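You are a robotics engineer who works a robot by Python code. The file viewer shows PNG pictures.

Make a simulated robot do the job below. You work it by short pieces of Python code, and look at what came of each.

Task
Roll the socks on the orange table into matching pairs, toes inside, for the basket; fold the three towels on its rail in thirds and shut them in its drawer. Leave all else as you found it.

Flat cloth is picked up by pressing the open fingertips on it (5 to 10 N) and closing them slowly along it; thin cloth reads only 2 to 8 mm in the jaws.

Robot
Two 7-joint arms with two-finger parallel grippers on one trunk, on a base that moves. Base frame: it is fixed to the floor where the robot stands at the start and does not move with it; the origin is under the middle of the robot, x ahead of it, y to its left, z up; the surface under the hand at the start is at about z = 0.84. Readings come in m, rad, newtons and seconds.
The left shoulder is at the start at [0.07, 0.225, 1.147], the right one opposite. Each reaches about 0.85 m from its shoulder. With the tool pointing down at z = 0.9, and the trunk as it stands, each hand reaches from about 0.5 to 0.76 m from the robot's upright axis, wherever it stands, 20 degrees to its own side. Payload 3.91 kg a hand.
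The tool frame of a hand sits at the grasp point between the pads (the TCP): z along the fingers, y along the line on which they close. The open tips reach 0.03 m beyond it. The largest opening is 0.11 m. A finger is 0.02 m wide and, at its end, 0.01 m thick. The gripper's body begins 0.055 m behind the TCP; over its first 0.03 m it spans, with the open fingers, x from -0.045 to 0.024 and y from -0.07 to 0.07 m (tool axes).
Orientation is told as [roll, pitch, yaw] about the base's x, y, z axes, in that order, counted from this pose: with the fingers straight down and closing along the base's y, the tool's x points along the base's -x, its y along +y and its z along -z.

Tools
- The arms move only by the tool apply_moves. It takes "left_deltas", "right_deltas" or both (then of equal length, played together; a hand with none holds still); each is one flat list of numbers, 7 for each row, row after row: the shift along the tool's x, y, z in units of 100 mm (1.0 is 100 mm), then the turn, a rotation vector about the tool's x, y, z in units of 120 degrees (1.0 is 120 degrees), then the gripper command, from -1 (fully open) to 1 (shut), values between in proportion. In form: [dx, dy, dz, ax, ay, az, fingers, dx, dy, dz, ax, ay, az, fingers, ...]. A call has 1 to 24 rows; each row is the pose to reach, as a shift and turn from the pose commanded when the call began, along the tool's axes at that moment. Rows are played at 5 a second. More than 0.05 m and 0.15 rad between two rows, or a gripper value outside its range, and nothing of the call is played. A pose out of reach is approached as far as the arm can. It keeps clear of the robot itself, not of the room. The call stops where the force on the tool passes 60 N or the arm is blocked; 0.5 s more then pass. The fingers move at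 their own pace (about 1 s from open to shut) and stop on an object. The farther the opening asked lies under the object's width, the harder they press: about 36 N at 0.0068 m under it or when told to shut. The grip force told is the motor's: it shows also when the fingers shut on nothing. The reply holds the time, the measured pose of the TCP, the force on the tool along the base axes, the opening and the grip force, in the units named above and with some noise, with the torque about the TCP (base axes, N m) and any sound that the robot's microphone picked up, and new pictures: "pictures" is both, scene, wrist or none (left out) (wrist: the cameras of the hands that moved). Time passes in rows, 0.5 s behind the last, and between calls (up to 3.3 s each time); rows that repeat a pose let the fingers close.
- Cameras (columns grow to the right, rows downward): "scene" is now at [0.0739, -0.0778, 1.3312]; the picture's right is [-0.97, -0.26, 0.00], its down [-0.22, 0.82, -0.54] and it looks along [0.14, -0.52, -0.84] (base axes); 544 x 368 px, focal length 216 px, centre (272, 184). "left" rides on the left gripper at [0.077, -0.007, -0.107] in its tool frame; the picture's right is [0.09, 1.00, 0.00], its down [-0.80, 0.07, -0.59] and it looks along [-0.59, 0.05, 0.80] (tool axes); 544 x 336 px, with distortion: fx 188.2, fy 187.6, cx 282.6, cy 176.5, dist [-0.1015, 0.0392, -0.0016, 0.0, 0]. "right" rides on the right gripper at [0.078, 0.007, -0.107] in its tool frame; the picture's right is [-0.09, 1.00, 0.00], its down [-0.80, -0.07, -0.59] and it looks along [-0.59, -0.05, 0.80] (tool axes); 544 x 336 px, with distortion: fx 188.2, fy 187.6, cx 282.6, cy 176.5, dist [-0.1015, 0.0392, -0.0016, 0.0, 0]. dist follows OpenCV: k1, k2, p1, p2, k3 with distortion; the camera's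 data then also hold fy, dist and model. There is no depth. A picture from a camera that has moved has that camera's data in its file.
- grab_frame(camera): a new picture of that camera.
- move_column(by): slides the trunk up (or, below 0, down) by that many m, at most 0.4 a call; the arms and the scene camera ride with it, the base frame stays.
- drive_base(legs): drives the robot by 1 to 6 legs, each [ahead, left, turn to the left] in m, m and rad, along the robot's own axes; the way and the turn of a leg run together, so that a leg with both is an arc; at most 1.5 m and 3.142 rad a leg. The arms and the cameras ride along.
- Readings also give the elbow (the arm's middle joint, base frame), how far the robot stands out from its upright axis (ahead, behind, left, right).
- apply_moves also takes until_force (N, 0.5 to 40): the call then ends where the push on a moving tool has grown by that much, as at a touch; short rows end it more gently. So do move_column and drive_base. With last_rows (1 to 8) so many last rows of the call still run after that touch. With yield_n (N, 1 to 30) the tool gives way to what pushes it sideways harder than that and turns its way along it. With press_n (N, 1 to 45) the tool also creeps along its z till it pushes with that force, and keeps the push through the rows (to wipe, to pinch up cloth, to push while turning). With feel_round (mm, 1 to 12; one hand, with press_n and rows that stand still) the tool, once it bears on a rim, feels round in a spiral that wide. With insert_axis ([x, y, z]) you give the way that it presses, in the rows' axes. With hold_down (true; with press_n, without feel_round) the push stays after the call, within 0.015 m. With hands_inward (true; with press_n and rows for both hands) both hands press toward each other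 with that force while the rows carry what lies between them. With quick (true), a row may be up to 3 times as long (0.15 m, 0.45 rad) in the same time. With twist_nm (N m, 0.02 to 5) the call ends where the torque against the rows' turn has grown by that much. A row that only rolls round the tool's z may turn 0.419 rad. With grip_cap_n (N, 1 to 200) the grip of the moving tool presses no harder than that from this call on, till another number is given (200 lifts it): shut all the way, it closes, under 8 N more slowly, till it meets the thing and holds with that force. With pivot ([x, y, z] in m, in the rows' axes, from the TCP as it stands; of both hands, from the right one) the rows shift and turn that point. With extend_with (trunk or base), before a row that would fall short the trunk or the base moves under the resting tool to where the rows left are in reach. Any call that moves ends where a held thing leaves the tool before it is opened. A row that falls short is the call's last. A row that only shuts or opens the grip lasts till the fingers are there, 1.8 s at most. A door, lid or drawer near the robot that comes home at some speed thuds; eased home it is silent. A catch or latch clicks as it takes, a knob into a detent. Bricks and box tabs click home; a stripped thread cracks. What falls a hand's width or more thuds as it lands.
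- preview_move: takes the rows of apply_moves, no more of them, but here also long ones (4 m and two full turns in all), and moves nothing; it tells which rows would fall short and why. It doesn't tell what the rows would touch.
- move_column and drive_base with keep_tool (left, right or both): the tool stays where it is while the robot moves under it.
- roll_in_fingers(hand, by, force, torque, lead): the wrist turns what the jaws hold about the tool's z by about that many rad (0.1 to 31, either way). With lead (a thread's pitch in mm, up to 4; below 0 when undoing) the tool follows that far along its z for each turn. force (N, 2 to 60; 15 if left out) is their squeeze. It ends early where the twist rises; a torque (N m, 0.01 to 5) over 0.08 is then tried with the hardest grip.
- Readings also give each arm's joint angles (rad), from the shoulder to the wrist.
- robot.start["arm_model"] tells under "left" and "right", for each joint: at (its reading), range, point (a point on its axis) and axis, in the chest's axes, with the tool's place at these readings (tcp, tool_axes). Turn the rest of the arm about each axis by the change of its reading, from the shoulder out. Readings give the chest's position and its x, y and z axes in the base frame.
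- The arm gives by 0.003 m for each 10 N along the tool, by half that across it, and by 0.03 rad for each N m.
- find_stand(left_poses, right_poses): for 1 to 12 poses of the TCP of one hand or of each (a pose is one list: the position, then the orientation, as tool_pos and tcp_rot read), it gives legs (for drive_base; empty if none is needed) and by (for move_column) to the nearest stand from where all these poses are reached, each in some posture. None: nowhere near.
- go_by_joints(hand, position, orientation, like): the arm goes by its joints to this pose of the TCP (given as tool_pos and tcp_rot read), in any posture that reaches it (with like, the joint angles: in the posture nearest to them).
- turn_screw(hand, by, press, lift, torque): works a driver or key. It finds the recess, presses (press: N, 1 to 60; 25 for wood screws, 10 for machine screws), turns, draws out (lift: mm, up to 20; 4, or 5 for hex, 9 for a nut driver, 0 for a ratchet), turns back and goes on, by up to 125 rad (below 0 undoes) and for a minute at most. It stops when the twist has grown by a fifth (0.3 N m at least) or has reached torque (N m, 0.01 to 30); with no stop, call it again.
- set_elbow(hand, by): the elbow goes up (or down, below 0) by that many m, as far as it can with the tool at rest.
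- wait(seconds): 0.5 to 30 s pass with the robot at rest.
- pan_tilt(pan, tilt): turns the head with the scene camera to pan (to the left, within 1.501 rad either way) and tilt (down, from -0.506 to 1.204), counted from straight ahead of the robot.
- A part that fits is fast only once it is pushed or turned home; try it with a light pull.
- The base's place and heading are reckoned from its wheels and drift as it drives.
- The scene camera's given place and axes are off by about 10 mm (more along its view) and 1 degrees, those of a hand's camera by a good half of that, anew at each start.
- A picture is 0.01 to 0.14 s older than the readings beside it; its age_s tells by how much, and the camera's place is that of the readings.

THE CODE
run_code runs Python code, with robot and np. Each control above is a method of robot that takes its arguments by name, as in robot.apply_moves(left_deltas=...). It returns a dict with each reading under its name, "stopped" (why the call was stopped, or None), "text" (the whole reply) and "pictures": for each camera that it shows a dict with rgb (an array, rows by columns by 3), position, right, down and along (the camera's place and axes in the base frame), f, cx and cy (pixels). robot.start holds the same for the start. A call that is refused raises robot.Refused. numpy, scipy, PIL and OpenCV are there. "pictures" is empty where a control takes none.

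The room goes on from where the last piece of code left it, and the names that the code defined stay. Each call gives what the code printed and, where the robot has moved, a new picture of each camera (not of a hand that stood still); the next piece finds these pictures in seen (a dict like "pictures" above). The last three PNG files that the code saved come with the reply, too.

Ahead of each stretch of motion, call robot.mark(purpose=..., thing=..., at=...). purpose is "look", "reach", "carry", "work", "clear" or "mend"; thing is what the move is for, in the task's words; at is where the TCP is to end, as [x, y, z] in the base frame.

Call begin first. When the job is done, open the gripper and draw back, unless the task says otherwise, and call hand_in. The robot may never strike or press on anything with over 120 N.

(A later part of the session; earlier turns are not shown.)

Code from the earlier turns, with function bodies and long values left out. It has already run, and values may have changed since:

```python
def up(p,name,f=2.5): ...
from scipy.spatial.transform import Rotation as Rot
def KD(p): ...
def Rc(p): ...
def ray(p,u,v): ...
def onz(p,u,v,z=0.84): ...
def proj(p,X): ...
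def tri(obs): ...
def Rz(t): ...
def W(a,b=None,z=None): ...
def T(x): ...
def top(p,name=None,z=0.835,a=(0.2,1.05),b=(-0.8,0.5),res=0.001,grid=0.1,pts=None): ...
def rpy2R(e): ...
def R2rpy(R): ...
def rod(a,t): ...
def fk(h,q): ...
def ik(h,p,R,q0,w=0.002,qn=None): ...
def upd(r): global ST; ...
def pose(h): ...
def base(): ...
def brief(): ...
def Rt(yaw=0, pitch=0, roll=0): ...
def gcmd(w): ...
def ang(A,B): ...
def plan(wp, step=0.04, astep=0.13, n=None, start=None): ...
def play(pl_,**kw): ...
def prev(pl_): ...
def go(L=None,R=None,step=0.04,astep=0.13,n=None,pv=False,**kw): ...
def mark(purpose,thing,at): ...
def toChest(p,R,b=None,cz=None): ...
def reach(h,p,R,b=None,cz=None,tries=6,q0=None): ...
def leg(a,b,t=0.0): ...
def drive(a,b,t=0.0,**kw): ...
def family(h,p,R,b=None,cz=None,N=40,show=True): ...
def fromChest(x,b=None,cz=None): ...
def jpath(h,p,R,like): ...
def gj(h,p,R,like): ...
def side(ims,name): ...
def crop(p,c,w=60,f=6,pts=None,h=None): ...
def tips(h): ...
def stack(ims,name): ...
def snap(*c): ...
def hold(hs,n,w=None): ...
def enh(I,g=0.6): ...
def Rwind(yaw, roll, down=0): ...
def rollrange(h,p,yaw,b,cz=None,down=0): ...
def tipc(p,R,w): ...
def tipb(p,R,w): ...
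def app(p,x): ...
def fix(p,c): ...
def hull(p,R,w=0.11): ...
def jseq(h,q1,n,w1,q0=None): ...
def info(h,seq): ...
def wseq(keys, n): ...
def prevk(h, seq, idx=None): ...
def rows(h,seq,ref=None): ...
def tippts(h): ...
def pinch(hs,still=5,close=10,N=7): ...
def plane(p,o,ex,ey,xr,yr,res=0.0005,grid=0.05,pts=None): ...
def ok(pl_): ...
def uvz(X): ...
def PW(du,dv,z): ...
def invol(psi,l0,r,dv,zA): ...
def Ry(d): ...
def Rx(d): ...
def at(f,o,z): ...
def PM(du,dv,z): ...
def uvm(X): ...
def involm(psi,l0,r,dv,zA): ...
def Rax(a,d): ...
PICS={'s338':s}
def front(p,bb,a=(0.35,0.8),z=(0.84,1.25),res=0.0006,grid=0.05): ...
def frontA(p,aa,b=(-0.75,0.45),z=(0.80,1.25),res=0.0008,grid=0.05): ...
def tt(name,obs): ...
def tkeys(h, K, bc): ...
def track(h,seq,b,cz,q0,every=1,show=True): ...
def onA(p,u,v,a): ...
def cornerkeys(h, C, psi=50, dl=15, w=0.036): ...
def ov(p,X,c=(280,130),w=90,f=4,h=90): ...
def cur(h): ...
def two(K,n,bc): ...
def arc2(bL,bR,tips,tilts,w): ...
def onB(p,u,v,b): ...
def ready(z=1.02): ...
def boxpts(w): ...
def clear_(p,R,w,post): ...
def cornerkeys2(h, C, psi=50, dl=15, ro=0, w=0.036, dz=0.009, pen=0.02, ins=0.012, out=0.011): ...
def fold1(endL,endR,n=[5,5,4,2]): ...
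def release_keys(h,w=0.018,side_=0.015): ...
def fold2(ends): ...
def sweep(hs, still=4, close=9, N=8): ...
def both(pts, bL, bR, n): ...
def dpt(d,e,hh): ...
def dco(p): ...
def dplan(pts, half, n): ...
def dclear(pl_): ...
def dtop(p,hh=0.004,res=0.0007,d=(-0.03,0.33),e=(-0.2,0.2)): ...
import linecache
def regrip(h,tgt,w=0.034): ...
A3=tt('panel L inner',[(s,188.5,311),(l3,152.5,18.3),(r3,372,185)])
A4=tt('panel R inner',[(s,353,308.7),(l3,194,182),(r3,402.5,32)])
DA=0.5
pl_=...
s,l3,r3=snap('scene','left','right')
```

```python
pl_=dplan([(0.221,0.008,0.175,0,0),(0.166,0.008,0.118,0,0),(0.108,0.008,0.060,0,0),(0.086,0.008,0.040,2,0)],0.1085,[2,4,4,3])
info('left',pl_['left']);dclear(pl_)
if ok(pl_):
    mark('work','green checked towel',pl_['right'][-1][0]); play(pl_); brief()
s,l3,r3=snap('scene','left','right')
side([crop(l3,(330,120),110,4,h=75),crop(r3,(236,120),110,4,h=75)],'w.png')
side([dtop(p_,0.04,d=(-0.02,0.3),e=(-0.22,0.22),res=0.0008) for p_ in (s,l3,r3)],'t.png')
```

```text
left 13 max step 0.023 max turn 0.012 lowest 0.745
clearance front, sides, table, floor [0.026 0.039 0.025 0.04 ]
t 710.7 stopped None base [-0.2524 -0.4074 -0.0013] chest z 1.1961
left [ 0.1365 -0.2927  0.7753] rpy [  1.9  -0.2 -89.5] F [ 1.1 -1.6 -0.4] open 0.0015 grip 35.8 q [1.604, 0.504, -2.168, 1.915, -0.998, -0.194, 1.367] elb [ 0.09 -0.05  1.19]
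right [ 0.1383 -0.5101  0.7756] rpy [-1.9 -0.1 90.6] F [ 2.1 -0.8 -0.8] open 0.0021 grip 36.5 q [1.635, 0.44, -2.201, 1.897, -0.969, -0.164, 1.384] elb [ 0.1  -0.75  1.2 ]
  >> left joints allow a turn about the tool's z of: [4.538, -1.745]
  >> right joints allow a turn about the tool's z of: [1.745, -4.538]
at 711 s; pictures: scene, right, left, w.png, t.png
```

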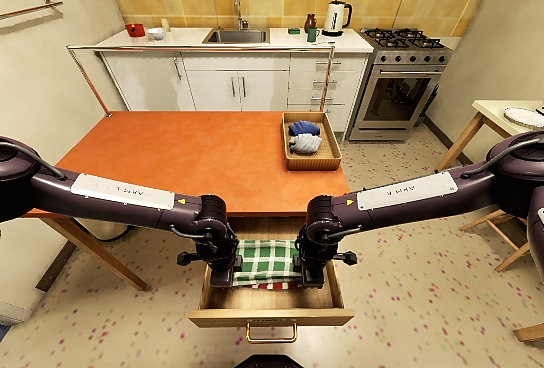

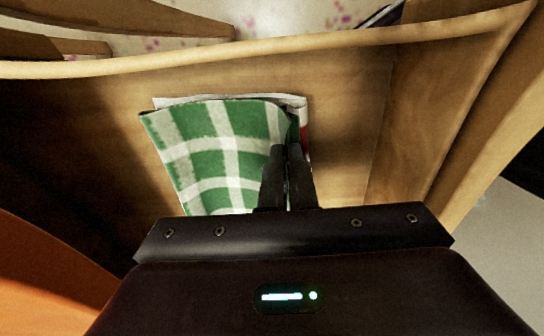

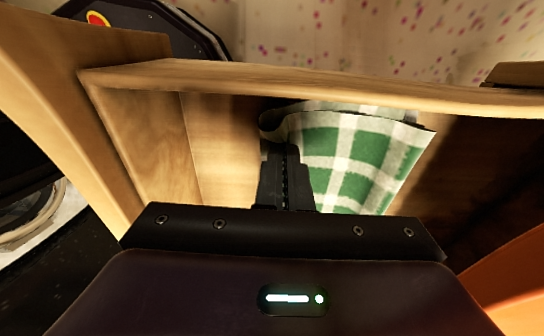

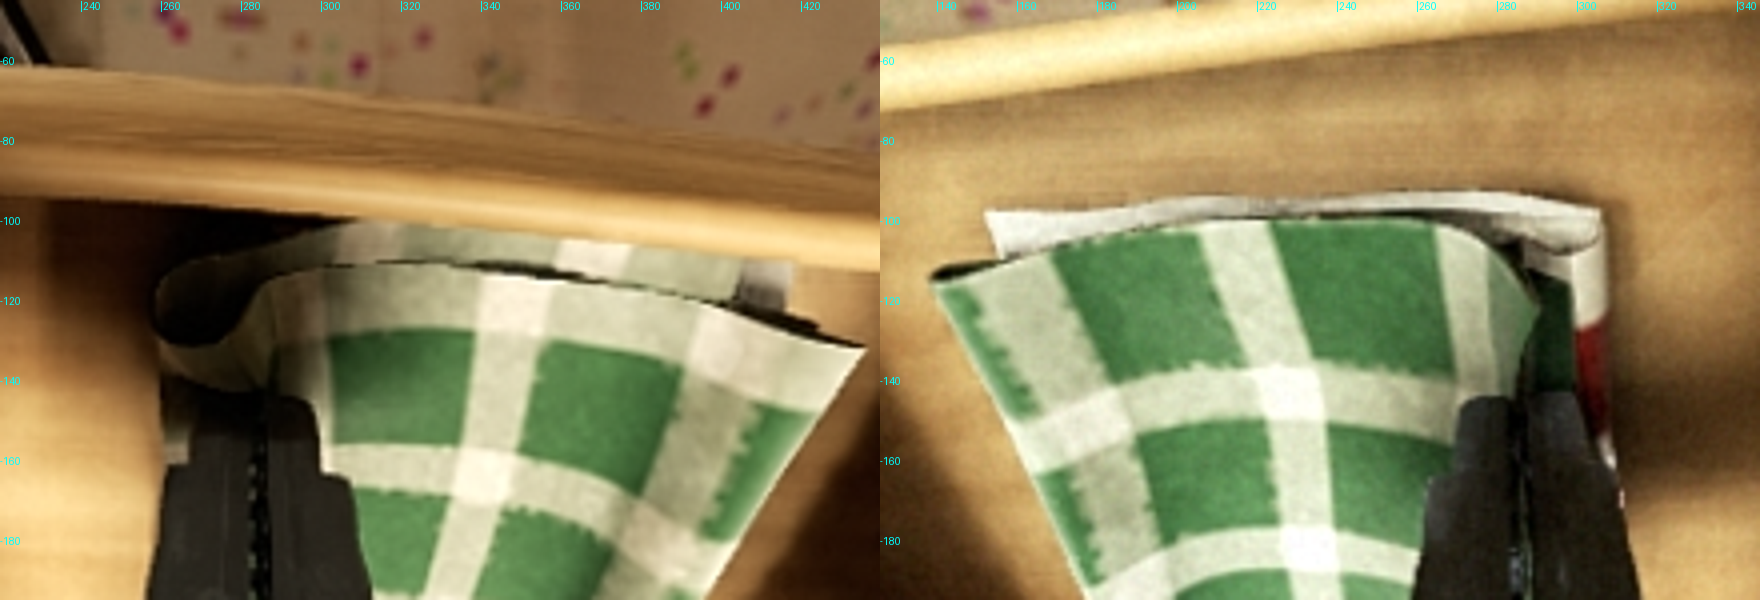

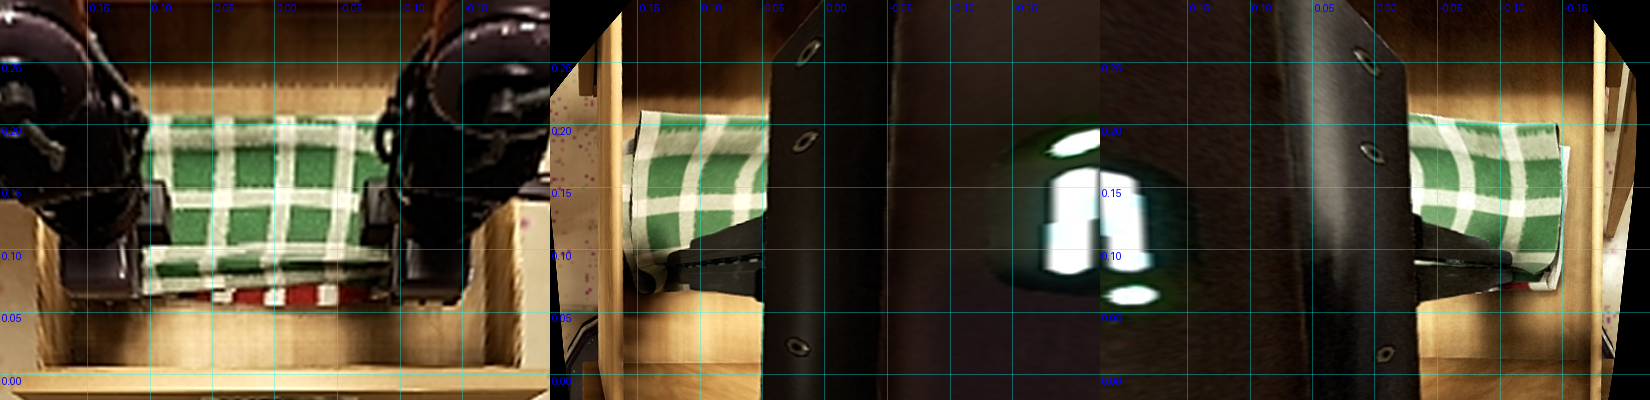

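```python
pl_=dplan([(0.085,0.008,0.044,2,0.018),(0.078,0.008,0.057,1,0.024),(0.083,0.008,0.11,0,0.03),(0.10,0.008,0.17,0,0.034)],0.1085,[3,2,2,3])
info('left',pl_['left']);dclear(pl_)
if ok(pl_):
    mark('clear','green checked towel',pl_['right'][-1][0]); play(pl_); brief()
s,l3,r3=snap('scene','left','right');PICS['z']=[s,l3,r3]
side([crop(l3,(320,110),80,5,h=60),crop(r3,(246,110),80,5,h=60)],'w.png')
side([dtop(p_,0.04,d=(-0.02,0.3),e=(-0.22,0.22),res=0.0008) for p_ in (s,l3,r3)],'t.png')
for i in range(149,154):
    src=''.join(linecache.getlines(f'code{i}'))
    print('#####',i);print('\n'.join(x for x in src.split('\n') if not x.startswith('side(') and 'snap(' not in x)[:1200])
```

```text
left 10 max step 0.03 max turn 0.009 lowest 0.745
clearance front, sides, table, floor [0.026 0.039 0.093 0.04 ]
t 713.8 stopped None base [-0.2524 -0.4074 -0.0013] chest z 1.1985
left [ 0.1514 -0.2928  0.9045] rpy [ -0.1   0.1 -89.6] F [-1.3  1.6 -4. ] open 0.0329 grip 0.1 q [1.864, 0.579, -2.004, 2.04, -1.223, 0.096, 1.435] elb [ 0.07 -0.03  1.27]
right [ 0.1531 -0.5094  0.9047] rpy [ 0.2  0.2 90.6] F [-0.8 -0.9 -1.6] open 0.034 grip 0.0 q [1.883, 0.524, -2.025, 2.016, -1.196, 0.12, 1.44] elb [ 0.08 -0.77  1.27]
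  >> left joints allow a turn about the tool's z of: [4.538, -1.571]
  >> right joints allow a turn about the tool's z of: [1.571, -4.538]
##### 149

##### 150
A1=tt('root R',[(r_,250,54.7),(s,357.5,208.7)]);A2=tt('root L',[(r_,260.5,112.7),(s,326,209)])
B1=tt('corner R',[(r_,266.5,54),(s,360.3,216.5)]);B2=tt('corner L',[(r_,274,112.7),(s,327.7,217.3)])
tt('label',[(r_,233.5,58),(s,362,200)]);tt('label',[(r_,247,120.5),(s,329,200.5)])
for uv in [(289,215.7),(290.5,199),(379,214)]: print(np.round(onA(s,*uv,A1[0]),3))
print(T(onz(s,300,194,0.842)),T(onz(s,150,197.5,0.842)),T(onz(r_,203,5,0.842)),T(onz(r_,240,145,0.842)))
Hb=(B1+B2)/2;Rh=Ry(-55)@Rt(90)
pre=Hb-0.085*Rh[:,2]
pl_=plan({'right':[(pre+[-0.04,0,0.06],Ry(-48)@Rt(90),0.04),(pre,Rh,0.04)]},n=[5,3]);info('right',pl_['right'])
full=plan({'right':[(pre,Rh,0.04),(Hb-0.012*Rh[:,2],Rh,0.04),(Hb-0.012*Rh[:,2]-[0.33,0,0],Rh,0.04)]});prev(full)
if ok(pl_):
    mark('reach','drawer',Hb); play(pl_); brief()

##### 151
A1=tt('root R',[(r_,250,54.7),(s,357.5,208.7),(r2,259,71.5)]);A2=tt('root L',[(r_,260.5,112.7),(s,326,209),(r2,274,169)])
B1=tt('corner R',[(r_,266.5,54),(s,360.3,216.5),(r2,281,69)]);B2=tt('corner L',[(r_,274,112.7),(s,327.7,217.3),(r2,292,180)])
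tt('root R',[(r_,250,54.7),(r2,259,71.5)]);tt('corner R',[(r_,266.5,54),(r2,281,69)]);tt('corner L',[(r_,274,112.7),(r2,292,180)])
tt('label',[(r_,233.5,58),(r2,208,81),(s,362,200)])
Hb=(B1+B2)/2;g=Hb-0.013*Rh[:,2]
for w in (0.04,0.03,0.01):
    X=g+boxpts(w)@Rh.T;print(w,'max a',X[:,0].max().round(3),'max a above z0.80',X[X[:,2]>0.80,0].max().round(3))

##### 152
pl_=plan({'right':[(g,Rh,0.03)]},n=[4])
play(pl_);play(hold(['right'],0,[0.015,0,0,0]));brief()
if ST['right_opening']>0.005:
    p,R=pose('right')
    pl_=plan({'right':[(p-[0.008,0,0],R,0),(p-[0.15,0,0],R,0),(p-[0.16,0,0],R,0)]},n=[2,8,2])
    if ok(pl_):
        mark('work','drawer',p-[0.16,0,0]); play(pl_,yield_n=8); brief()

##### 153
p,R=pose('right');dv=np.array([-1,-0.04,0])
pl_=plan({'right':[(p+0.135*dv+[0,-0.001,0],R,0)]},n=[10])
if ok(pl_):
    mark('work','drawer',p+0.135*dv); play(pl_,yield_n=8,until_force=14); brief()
at 714 s; pictures: scene, right, left, w.png, t.png
```

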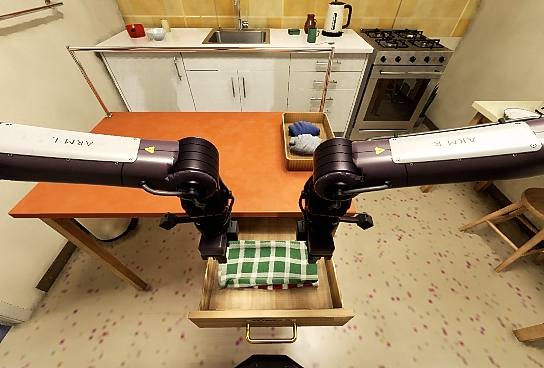

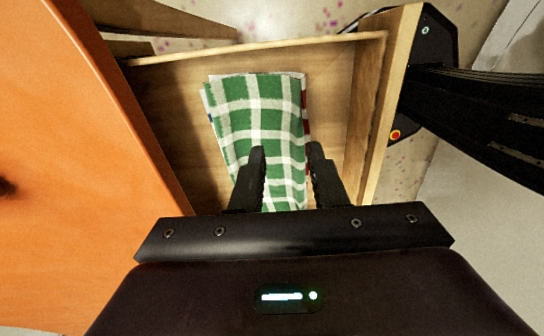

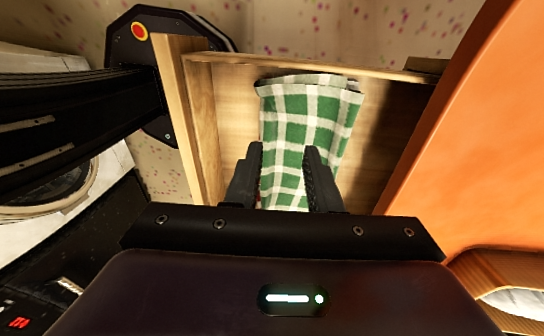

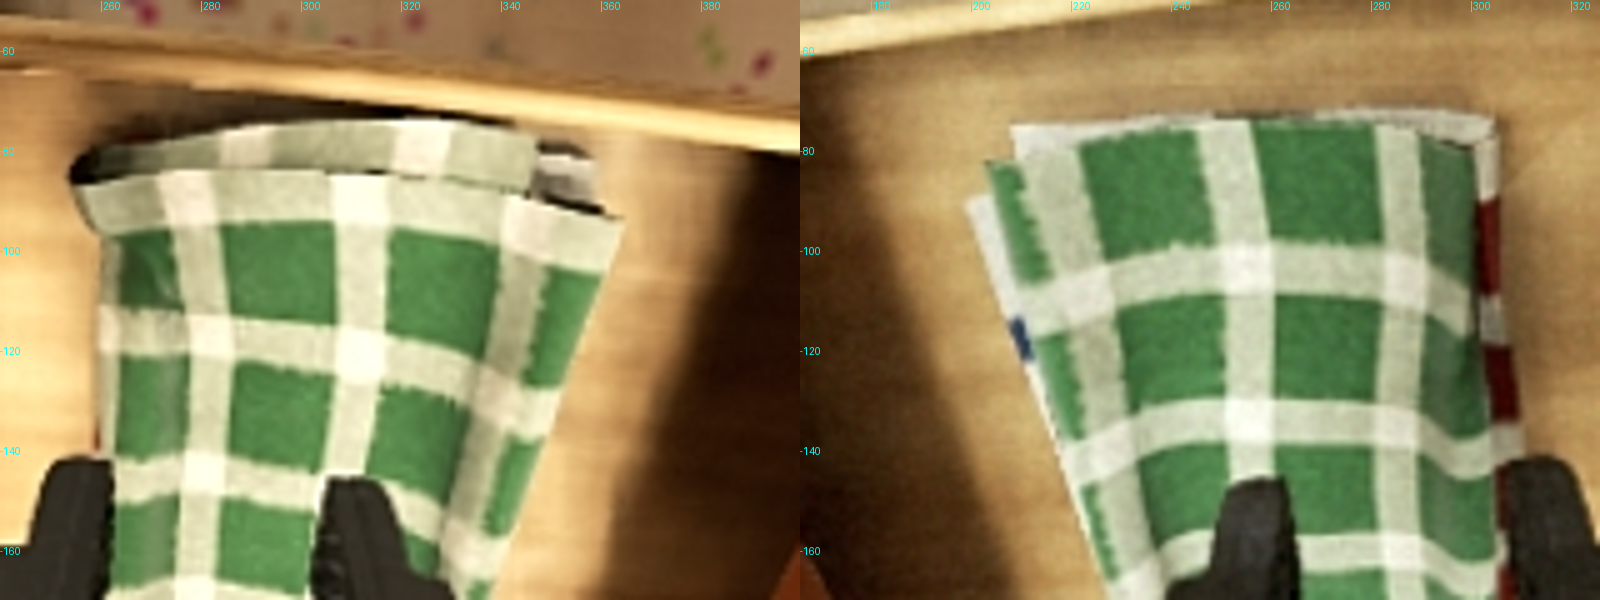

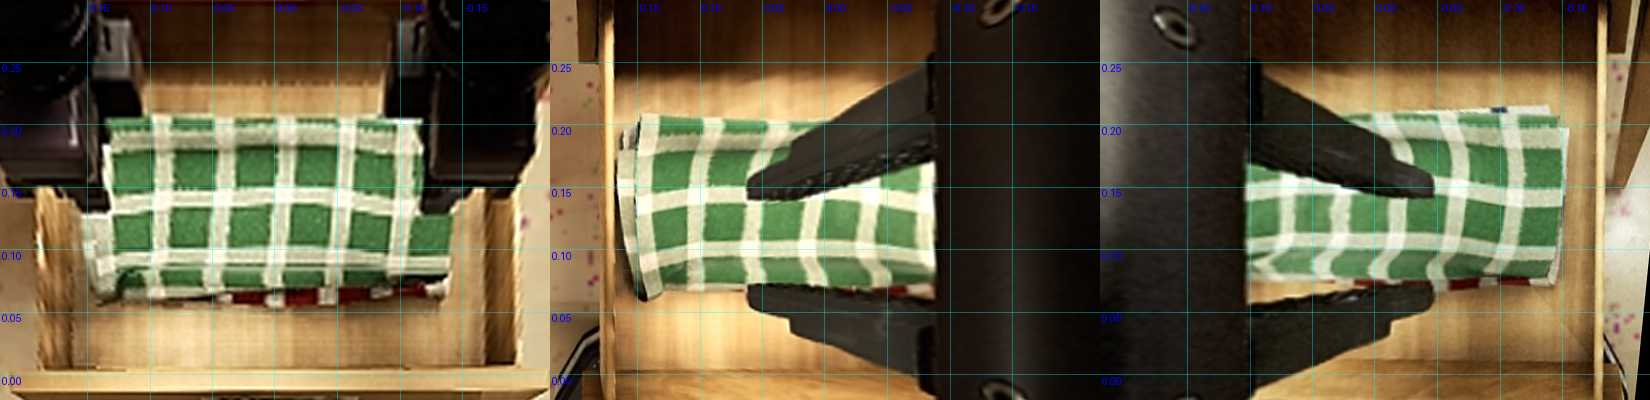

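```python
crop(s,(272,265),60,8,h=35).save('a.png')
tt('far R corner',[(r3,203,82),(s,311,241)])
tt('near R',[(r3,300,79),(s,318,281)])
tt('near L',[(l3,254,86),(s,220,285)])
tt('far stripe L2',[(l3,354,136),(s,242,240.7)])
Hb=np.array([-0.004,-0.4115,0.728]);Rh=Rz(np.radians(DA))@Ry(-55)@Rt(90);g=Hb-0.013*Rh[:,2]
b0=base()
for cand in [(-0.33,-0.407),(-0.35,-0.407),(-0.37,-0.407),(-0.34,-0.35),(-0.34,-0.30),(-0.33,-0.25)]:
    sh=np.r_[b0[:2]-cand,0];p,R=pose('right')
    Rm=Rz(np.radians(DA))@Ry(-42)@Rt(90)
    pl_=plan({'right':[(g-0.055*Rh[:,2]+[0.0,0,0.065]+sh+[0.03,0,0],Rm,0.034),(g-0.04*Rh[:,2]+sh,Rh,0.034),(g+sh,Rh,0.034),(g+sh+[0.29,0,0],Rh,0.034)]})
    print(cand,ok(pl_))
```

```text
far R corner [ 0.28  -0.551  0.704] [[-0.8, 0.5], [0.2, 0.4]]
near R [ 0.132 -0.547  0.744] [[0.2, -0.3], [-0.1, -0.1]]
near L [ 0.114 -0.267  0.755] [[1.7, 2.2], [-1.0, 0.9]]
far stripe L2 [ 0.256 -0.317  0.755] [[-1.9, -0.9], [0.2, -0.9]]
NOT PLAYED: right hand would fall short: row 5, 6, 7, 8, 9, 10, 11 (row 5: the arm would meet the robot's body; short by 0.012 m and 0.07 rad; another posture of the arm reaches the last pose; with extend_with the robot looks for a place from which the rows are in reach)
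(-0.33, -0.407) False
NOT PLAYED: right hand would fall short: row 6, 7, 8, 9, 10 (row 6: the arm would meet the robot's body; short by 0.02 m and 0.105 rad; another posture of the arm reaches the last pose; with extend_with the robot looks for a place from which the rows are in reach)
(-0.35, -0.407) False
NOT PLAYED: right hand would fall short: row 6, 7, 8, 9, 10 (row 6: the arm would meet the robot's body; short by 0.007 m and 0.035 rad; another posture of the arm reaches the last pose; with extend_with the robot looks for a place from which the rows are in reach)
(-0.37, -0.407) False
NOT PLAYED: right hand would fall short: row 6, 7, 8, 9, 10 (row 6: the arm would meet the robot's body; short by 0.023 m and 0.122 rad; another posture of the arm reaches the last pose; with extend_with the robot looks for a place from which the rows are in reach)
(-0.34, -0.35) False
NOT PLAYED: right hand would fall short: row 6, 7, 8, 9, 10, 12, 13, 14, 15, 16, 17 (row 6: the arm would meet the robot's body; short by 0.017 m and 0.087 rad; another posture of the arm reaches the last pose; with extend_with the robot looks for a place from which the rows are in reach)
(-0.34, -0.3) False
NOT PLAYED: right hand would fall short: row 6, 7, 8, 9, 10, 11, 12, 13, 14, 15, 16, 17 (row 6: joint 4, 5 at its end (1 is at the shoulder); short by 0.017 m and 0.087 rad; another posture of the arm reaches the last pose; with extend_with the robot looks for a place from which the rows are in reach)
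(-0.33, -0.25) False
at 714 s; pictures: scene, a.png
```

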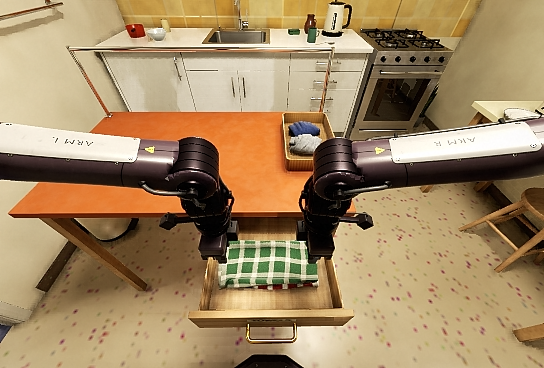

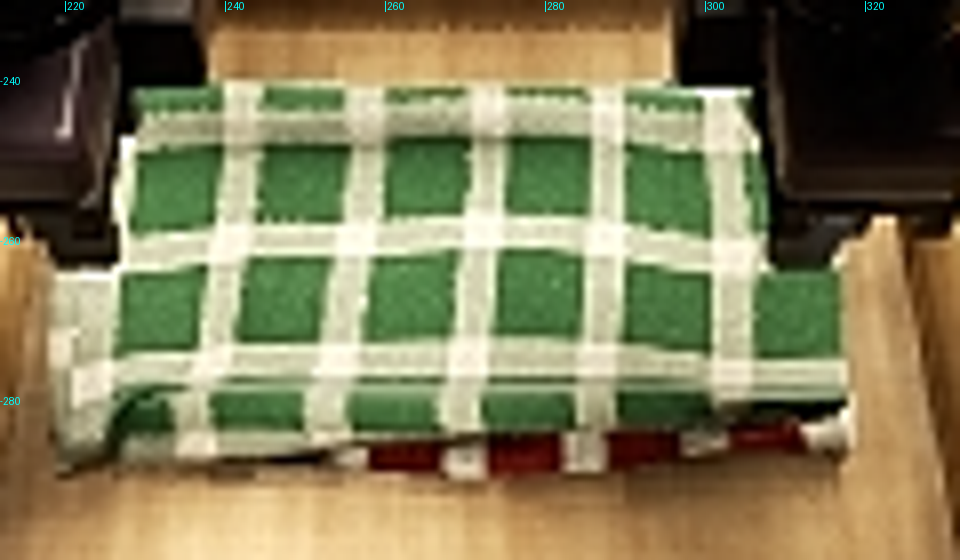

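```python
def Rhand(t,sk): return Rz(np.radians(1.0))@Ry(-t)@Rt(90)@Rot.from_rotvec([0,np.radians(sk),0]).as_matrix()
print(np.round(Rhand(50,20),2))
import io,contextlib
def okq(pl_):
    with contextlib.redirect_stdout(io.StringIO()) as f: v=ok(pl_)
    return v,f.getvalue()[12:150]
for cand in [(-0.33,-0.407),(-0.355,-0.407)]:
  for t,sk in [(40,0),(45,0),(50,0),(45,20),(50,20),(55,25),(45,-20),(50,-20),(55,-25)]:
    sh=np.r_[b0[:2]-cand,0];Rh=Rhand(t,sk);g=Hb-0.013*Rh[:,2]
    pl_=plan({'right':[(g-0.04*Rh[:,2]+[0.0,0,0.07]+sh,Rhand(t-15,sk*0.7),0.03),(g-0.035*Rh[:,2]+sh,Rh,0.03),(g+sh,Rh,0.03),(g+sh+[0.29,0,0],Rhand(max(t,50),sk),0.03)]})
    print(cand,t,sk,*okq(pl_))
```

```text
[[-0.25 -0.64  0.73]
 [-0.94 -0.01 -0.33]
 [ 0.22 -0.77 -0.6 ]]
(-0.33, -0.407) 40 0 False right hand would fall short: row 6, 7, 8, 9 (row 6: the arm would meet the robot's body; short by 0.019 m and 0.07 rad; another posture of
(-0.33, -0.407) 45 0 False right hand would fall short: row 6, 7, 8, 9, 10 (row 6: the arm would meet the robot's body; short by 0.017 m and 0.087 rad; another postu
(-0.33, -0.407) 50 0 False right hand would fall short: row 5, 6, 7, 8, 9, 10, 11 (row 5: the arm would meet the robot's body; short by 0.012 m and 0.052 rad; anothe
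(-0.33, -0.407) 45 20 False right hand would fall short: row 5, 6, 7, 8, 9, 10, 11, 12, 13, 14, 15, 16, 17, 18 (row 5: the arm would meet the robot's body; short by 0
(-0.33, -0.407) 50 20 False right hand would fall short: row 5, 6, 7, 8, 9, 10, 11, 12, 13, 14, 15, 16, 17, 18 (row 5: the arm would meet the robot's body; short by 0
(-0.33, -0.407) 55 25 False right hand would fall short: row 4, 5, 6, 7, 8, 9, 10, 11, 12, 13, 14, 15, 16, 17, 18 (row 4: the arm would meet the robot's body; short b
(-0.33, -0.407) 45 -20 False right hand would fall short: row 8, 9, 10, 11, 12, 13, 14, 15, 16, 17 (row 8: joint 3 at its end (1 is at the shoulder); short by 0.02 m a
(-0.33, -0.407) 50 -20 False right hand would fall short: row 10, 11, 12, 13, 14, 15, 16, 17, 18 (row 10: joint 3, 5 at its end (1 is at the shoulder); short by 0.032 
(-0.33, -0.407) 55 -25 False right hand would fall short: row 9, 10, 11, 12, 13, 14, 15, 16, 17, 18 (row 9: joint 3, 5 at its end (1 is at the shoulder); short by 0.01
(-0.355, -0.407) 40 0 True 
(-0.355, -0.407) 45 0 False right hand would fall short: row 6, 7, 8 (row 6: the arm would meet the robot's body; short by 0.014 m and 0.052 rad; another posture of t
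(-0.355, -0.407) 50 0 False right hand would fall short: row 5, 6, 7, 8, 9 (row 5: the arm would meet the robot's body; short by 0.01 m and 0.07 rad; another posture 
(-0.355, -0.407) 45 20 False right hand would fall short: row 5, 6, 7, 8, 9, 10, 11, 12, 13, 14, 15, 16, 17 (row 5: the arm would meet the robot's body; short by 0.01 
(-0.355, -0.407) 50 20 False right hand would fall short: row 6, 7, 8, 9, 10, 11, 12, 13, 14, 15, 16, 17, 18 (row 6: the arm would meet the robot's body; short by 0.01
(-0.355, -0.407) 55 25 False right hand would fall short: row 5, 6, 7, 8, 9, 10, 11, 12, 13, 14, 15, 16, 17, 18 (row 5: the arm would meet the robot's body; short by 0
(-0.355, -0.407) 45 -20 True 
(-0.355, -0.407) 50 -20 False right hand would fall short: row 9, 10, 11, 12, 13, 14, 15, 16, 17, 18 (row 9: joint 3 at its end (1 is at the shoulder); short by 0.027 m
(-0.355, -0.407) 55 -25 True
at 714 s; pictures: scene
```

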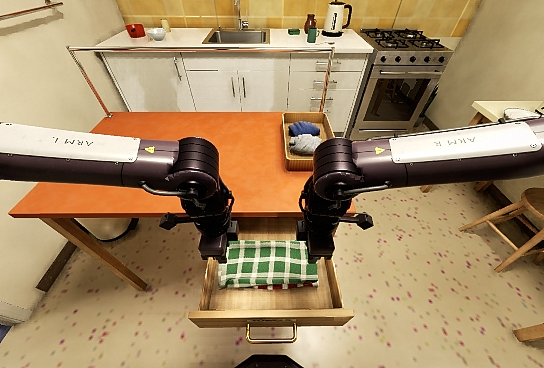

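```python
for cand in [(-0.365,-0.407),(-0.375,-0.407),(-0.37,-0.43)]:
  for t,sk in [(46,0),(48,0),(50,0),(48,-8),(50,-10)]:
    sh=np.r_[b0[:2]-cand,0];Rh=Rhand(t,sk);g=Hb-0.013*Rh[:,2]
    pl_=plan({'right':[(g-0.03*Rh[:,2]+[0.02,0,0.085]+sh,Rhand(t-20,sk*0.6),0.03),(g-0.033*Rh[:,2]+sh,Rh,0.03),(g+sh,Rh,0.03),(g+sh+[0.29,0,0],Rh,0.03)]})
    X=g+[0.288,0,0]+boxpts(0.01)@Rh.T;m=(X[:,2]>0.80)&(X[:,2]<0.846)
    print(cand,t,sk,round(X[m,0].max(),3),*okq(pl_))
print(T(onz(s,272,213.3,0.842)));crop(s,(272,212),40,10,h=15).save('a.png')
```

```text
(-0.365, -0.407) 46 0 0.284 False right hand would fall short: row 7 (row 7: the arm would meet the robot's body; short by 0.015 m and 0.07 rad; another posture of the arm 
(-0.365, -0.407) 48 0 0.281 False right hand would fall short: row 7, 8 (row 7: the arm would meet the robot's body; short by 0.025 m and 0.105 rad; another posture of the 
(-0.365, -0.407) 50 0 0.277 False right hand would fall short: row 7, 8, 9 (row 7: the arm would meet the robot's body; short by 0.016 m and 0.052 rad; another posture of t
(-0.365, -0.407) 48 -8 0.284 True 
(-0.365, -0.407) 50 -10 0.282 True 
(-0.375, -0.407) 46 0 0.284 False right hand would fall short: row 7 (row 7: the arm would meet the robot's body; short by 0.007 m and 0.035 rad; another posture of the arm
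(-0.375, -0.407) 48 0 0.281 False right hand would fall short: row 7 (row 7: the arm would meet the robot's body; short by 0.017 m and 0.07 rad; another posture of the arm 
(-0.375, -0.407) 50 0 0.277 False right hand would fall short: row 8, 9 (row 8: the arm would meet the robot's body; short by 0.027 m and 0.105 rad; another posture of the 
(-0.375, -0.407) 48 -8 0.284 True 
(-0.375, -0.407) 50 -10 0.282 True 
(-0.37, -0.43) 46 0 0.284 False right hand would fall short: row 8 (row 8: the arm would meet the robot's body; short by 0.025 m and 0.105 rad; another posture of the arm
(-0.37, -0.43) 48 0 0.281 False right hand would fall short: row 8 (row 8: the arm would meet the robot's body; short by 0.028 m and 0.122 rad; another posture of the arm
(-0.37, -0.43) 50 0 0.277 False right hand would fall short: row 7, 8, 9 (row 7: the arm would meet the robot's body; short by 0.008 m and 0.035 rad; another posture of t
(-0.37, -0.43) 48 -8 0.284 True 
(-0.37, -0.43) 50 -10 0.282 True 
[ 0.2993 -0.4134  0.842 ]
at 714 s; pictures: scene, a.png
```

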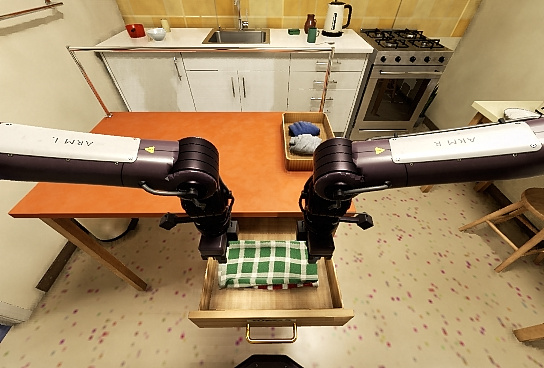

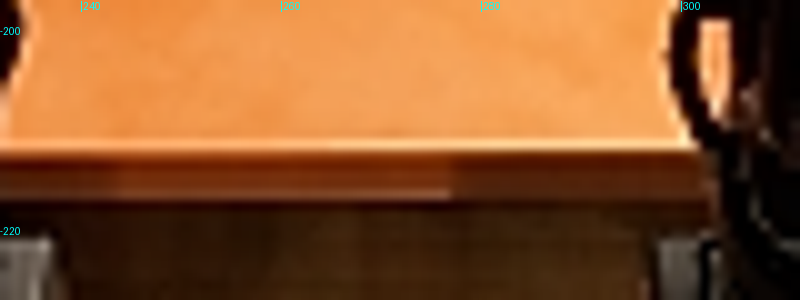

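```python
mark('reach','drawer',(0.035,-0.509,0.905))
drive(-0.368,-0.407);brief()
s,l3,r3=snap('scene','left','right');PICS['h']=[s,l3,r3]
side([crop(s,(272,262),75,6,h=50)],'a.png')
side([crop(l3,(283,130),90,4,h=90),crop(r3,(283,130),90,4,h=90)],'b.png')
```

```text
t 715.6 stopped None base [-0.3701 -0.4067 -0.0073] chest z 1.1985
left [ 0.0336 -0.2928  0.9051] rpy [ -0.1   0.1 -89.6] F [0.4 0.8 0.4] open 0.0329 grip 0.0 q [1.864, 0.578, -2.004, 2.039, -1.223, 0.098, 1.435] elb [-0.05 -0.03  1.27]
right [ 0.0346 -0.5082  0.9052] rpy [-0.   0.1 90.5] F [ 0.5 -1.3  1. ] open 0.034 grip 0.0 q [1.885, 0.522, -2.023, 2.018, -1.196, 0.117, 1.443] elb [-0.04 -0.77  1.27]
at 716 s; pictures: scene, right, left, a.png, b.png
```

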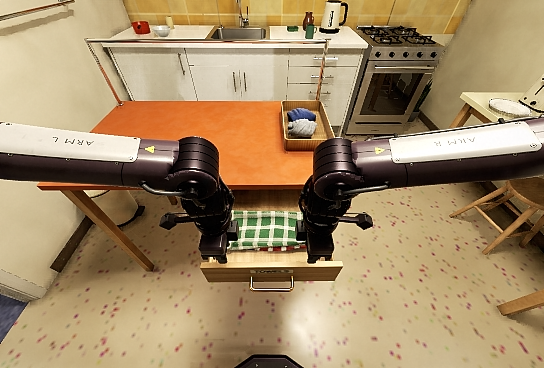

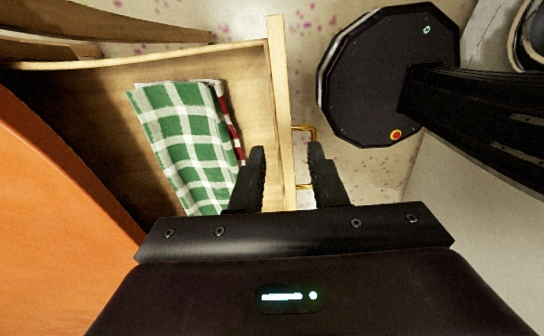

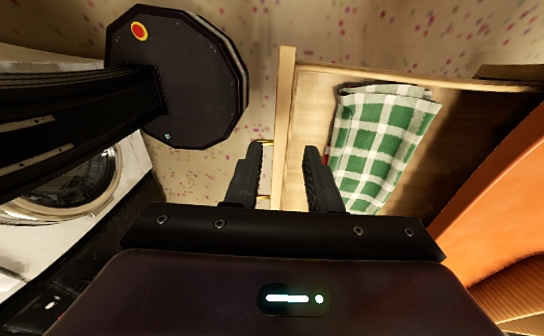

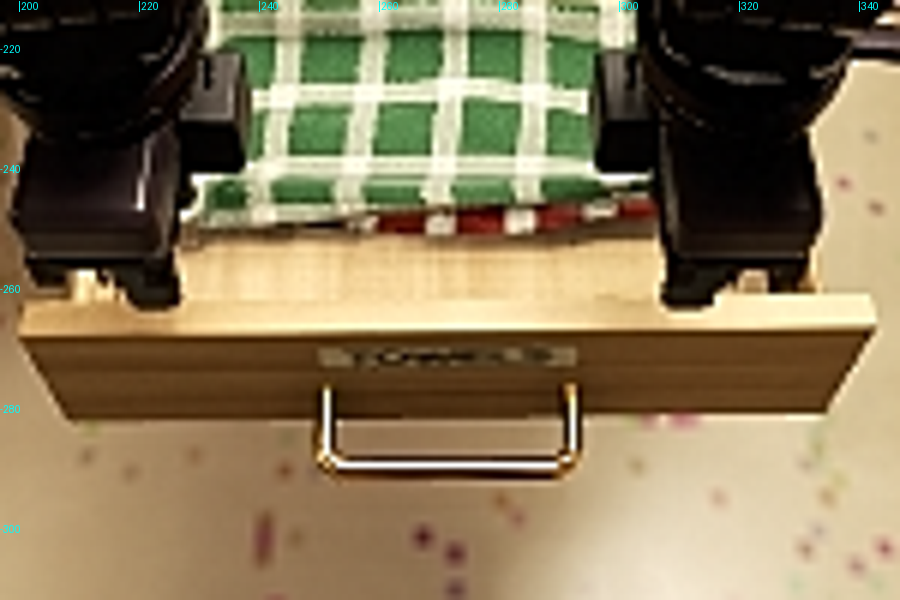

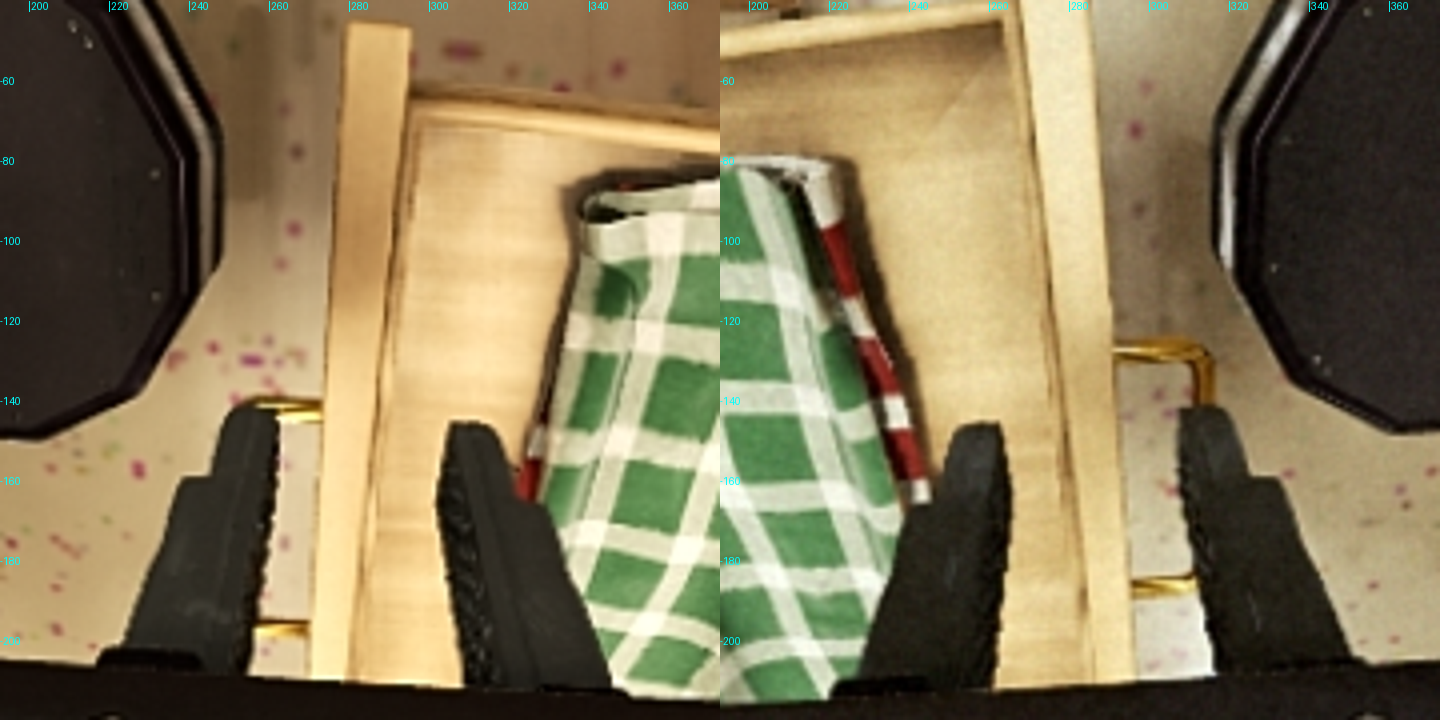

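```python
HR=tt('handle R',[(s,292,289),(r3,313,128.5)])
HL=tt('handle L',[(s,251.5,289.3),(r3,313.5,185),(l3,252,141)])
PL=tt('panel L outer',[(s,200,267.7),(l3,279.3,45.5)]);PR=tt('panel R outer',[(s,343,266),(r3,283,14.5)])
Hb=(HR+HL)/2;Hb[0]=HR[0];print(Hb)
Rh=Rhand(51,-11);g=Hb-0.013*Rh[:,2]
pre=g-0.036*Rh[:,2]
pl_=plan({'right':[(np.array([-0.012,-0.47,0.845]),Rhand(24,-5),0.032),(pre,Rh,0.032)],
          'left':[((0.04,-0.22,0.925),Rt(270),0.07),((0.045,-0.16,0.94),Rt(270),0.11)]},n=[5,6])
info('right',pl_['right'])
def pclear(p,R,w,fa):
    X=p+boxpts(w)@R.T;return np.maximum(fa-X[:,0],X[:,2]-0.802).min()
fa=(PL[0]+PR[0])/2;print(fa,[round(pclear(*x,fa),3) for x in pl_['right']],round(pclear(g,Rh,0.03,fa),3))
full={'right':pl_['right']+plan({'right':[(g,Rh,0.03),(g+[0.29,0.005,0],Rh,0.03)]},start={'right':pl_['right'][-1]})['right']}
if ok(full) and ok(pl_) and min(pclear(*x,fa) for x in pl_['right'])>0.012:
    mark('reach','drawer',g); play(pl_); brief()
s4,l4,r4=snap('scene','left','right')
side([ov(r4,[HR,HL,Hb],(283,140),80,5,80),ov(s4,[HR,HL,Hb],(283,275),50,8,50)],'a.png')
```

```text
handle R [-0.004 -0.471  0.731] [[-0.2, -0.3], [0.5, -0.5]]
handle L [-0.007 -0.355  0.73 ] [[-0.2, 0.6], [1.7, 0.3], [2.9, 0.6]]
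panel L outer [ 0.024 -0.218  0.808] [[-0.5, 0.3], [0.8, 1.5]]
panel R outer [ 0.03  -0.607  0.809] [[0.1, 0.0], [-0.1, 0.3]]
[-0.0035 -0.4128  0.7306]
right 11 max step 0.018 max turn 0.086 lowest 0.721
0.027041734644786902 [np.float64(0.06), np.float64(0.046), np.float64(0.034), np.float64(0.032), np.float64(0.021), np.float64(0.013), np.float64(0.011), np.float64(0.016), np.float64(0.02), np.float64(0.024), np.float64(0.026)] -0.0
at 716 s; pictures: scene, a.png
```

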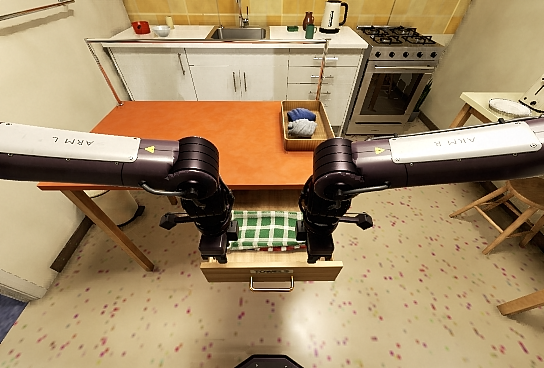

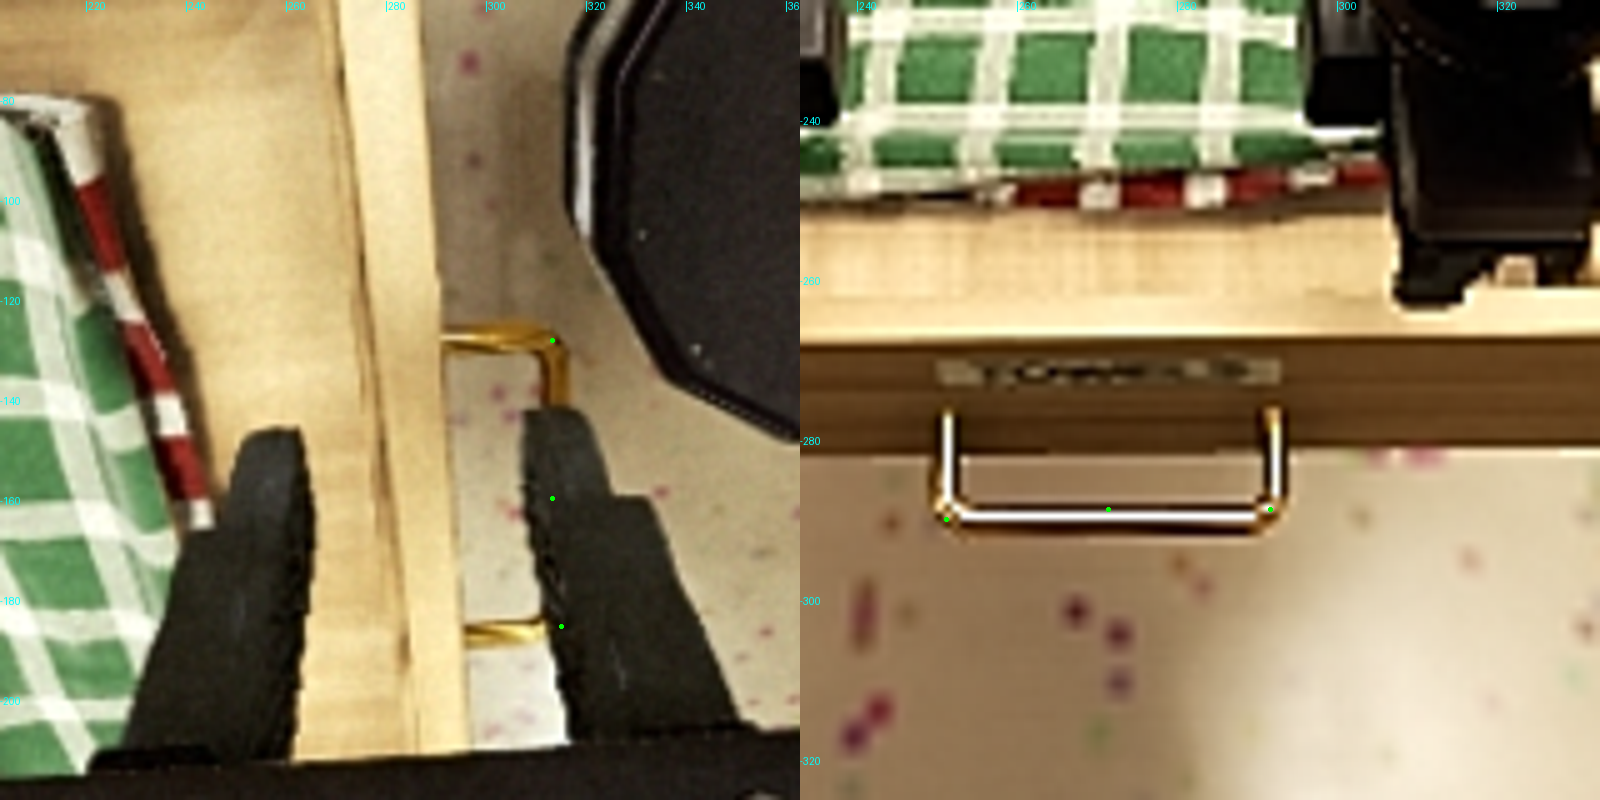

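```python
Hb=np.array([-0.0045,-0.413,0.730])
Rh=Rhand(51,-11);g=Hb-0.016*Rh[:,2]
pre=g-0.03*Rh[:,2]
pl_=plan({'right':[(np.array([-0.022,-0.47,0.843]),Rhand(26,-6),0.028),(pre,Rh,0.026)],
          'left':[((0.04,-0.22,0.925),Rt(270),0.07),((0.045,-0.16,0.94),Rt(270),0.11)]},n=[5,6])
print([round(float(pclear(*x,fa)),3) for x in pl_['right']],round(pclear(g,Rh,0.024,fa),3))
full={'right':pl_['right']+plan({'right':[(g,Rh,0.024),(g+[0.29,0.005,0],Rh,0.024)]},start={'right':pl_['right'][-1]})['right']}
if ok(full) and ok(pl_) and min(pclear(*x,fa) for x in pl_['right'])>0.012:
    mark('reach','drawer',g); play(pl_); brief()
s4,l4,r4=snap('scene','left','right')
side([ov(r4,[HR,HL,Hb],(283,140),80,5,80),ov(s4,[HR,HL,Hb],(283,275),50,8,50)],'a.png')
```

```text
[0.059, 0.045, 0.039, 0.031, 0.021, 0.016, 0.02, 0.023, 0.025, 0.026, 0.027] 0.005
t 719.3 stopped None base [-0.37   -0.4068 -0.0073] chest z 1.1984
left [ 0.0452 -0.1603  0.9407] rpy [ -0.1   0.1 -90.1] F [-0.6  0.5 -1.5] open 0.1098 grip 0.0 q [2.033, 0.983, -2.098, 2.084, -1.333, 0.15, 1.056] elb [-0.13  0.06  1.27]
right [-0.039  -0.4228  0.7582] rpy [-51.3  -6.9  99.7] F [ 1.8 -2.3 -2.9] open 0.0251 grip 0.0 q [1.302, 0.028, -2.388, 1.981, -1.061, -1.456, 1.922] elb [-0.01 -0.63  1.1 ]
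  >> left joints allow a turn about the tool's z of: [4.014, -1.92]
  >> right joints allow a turn about the tool's z of: [1.92, -5.411]
at 719 s; pictures: scene, right, left, a.png
```

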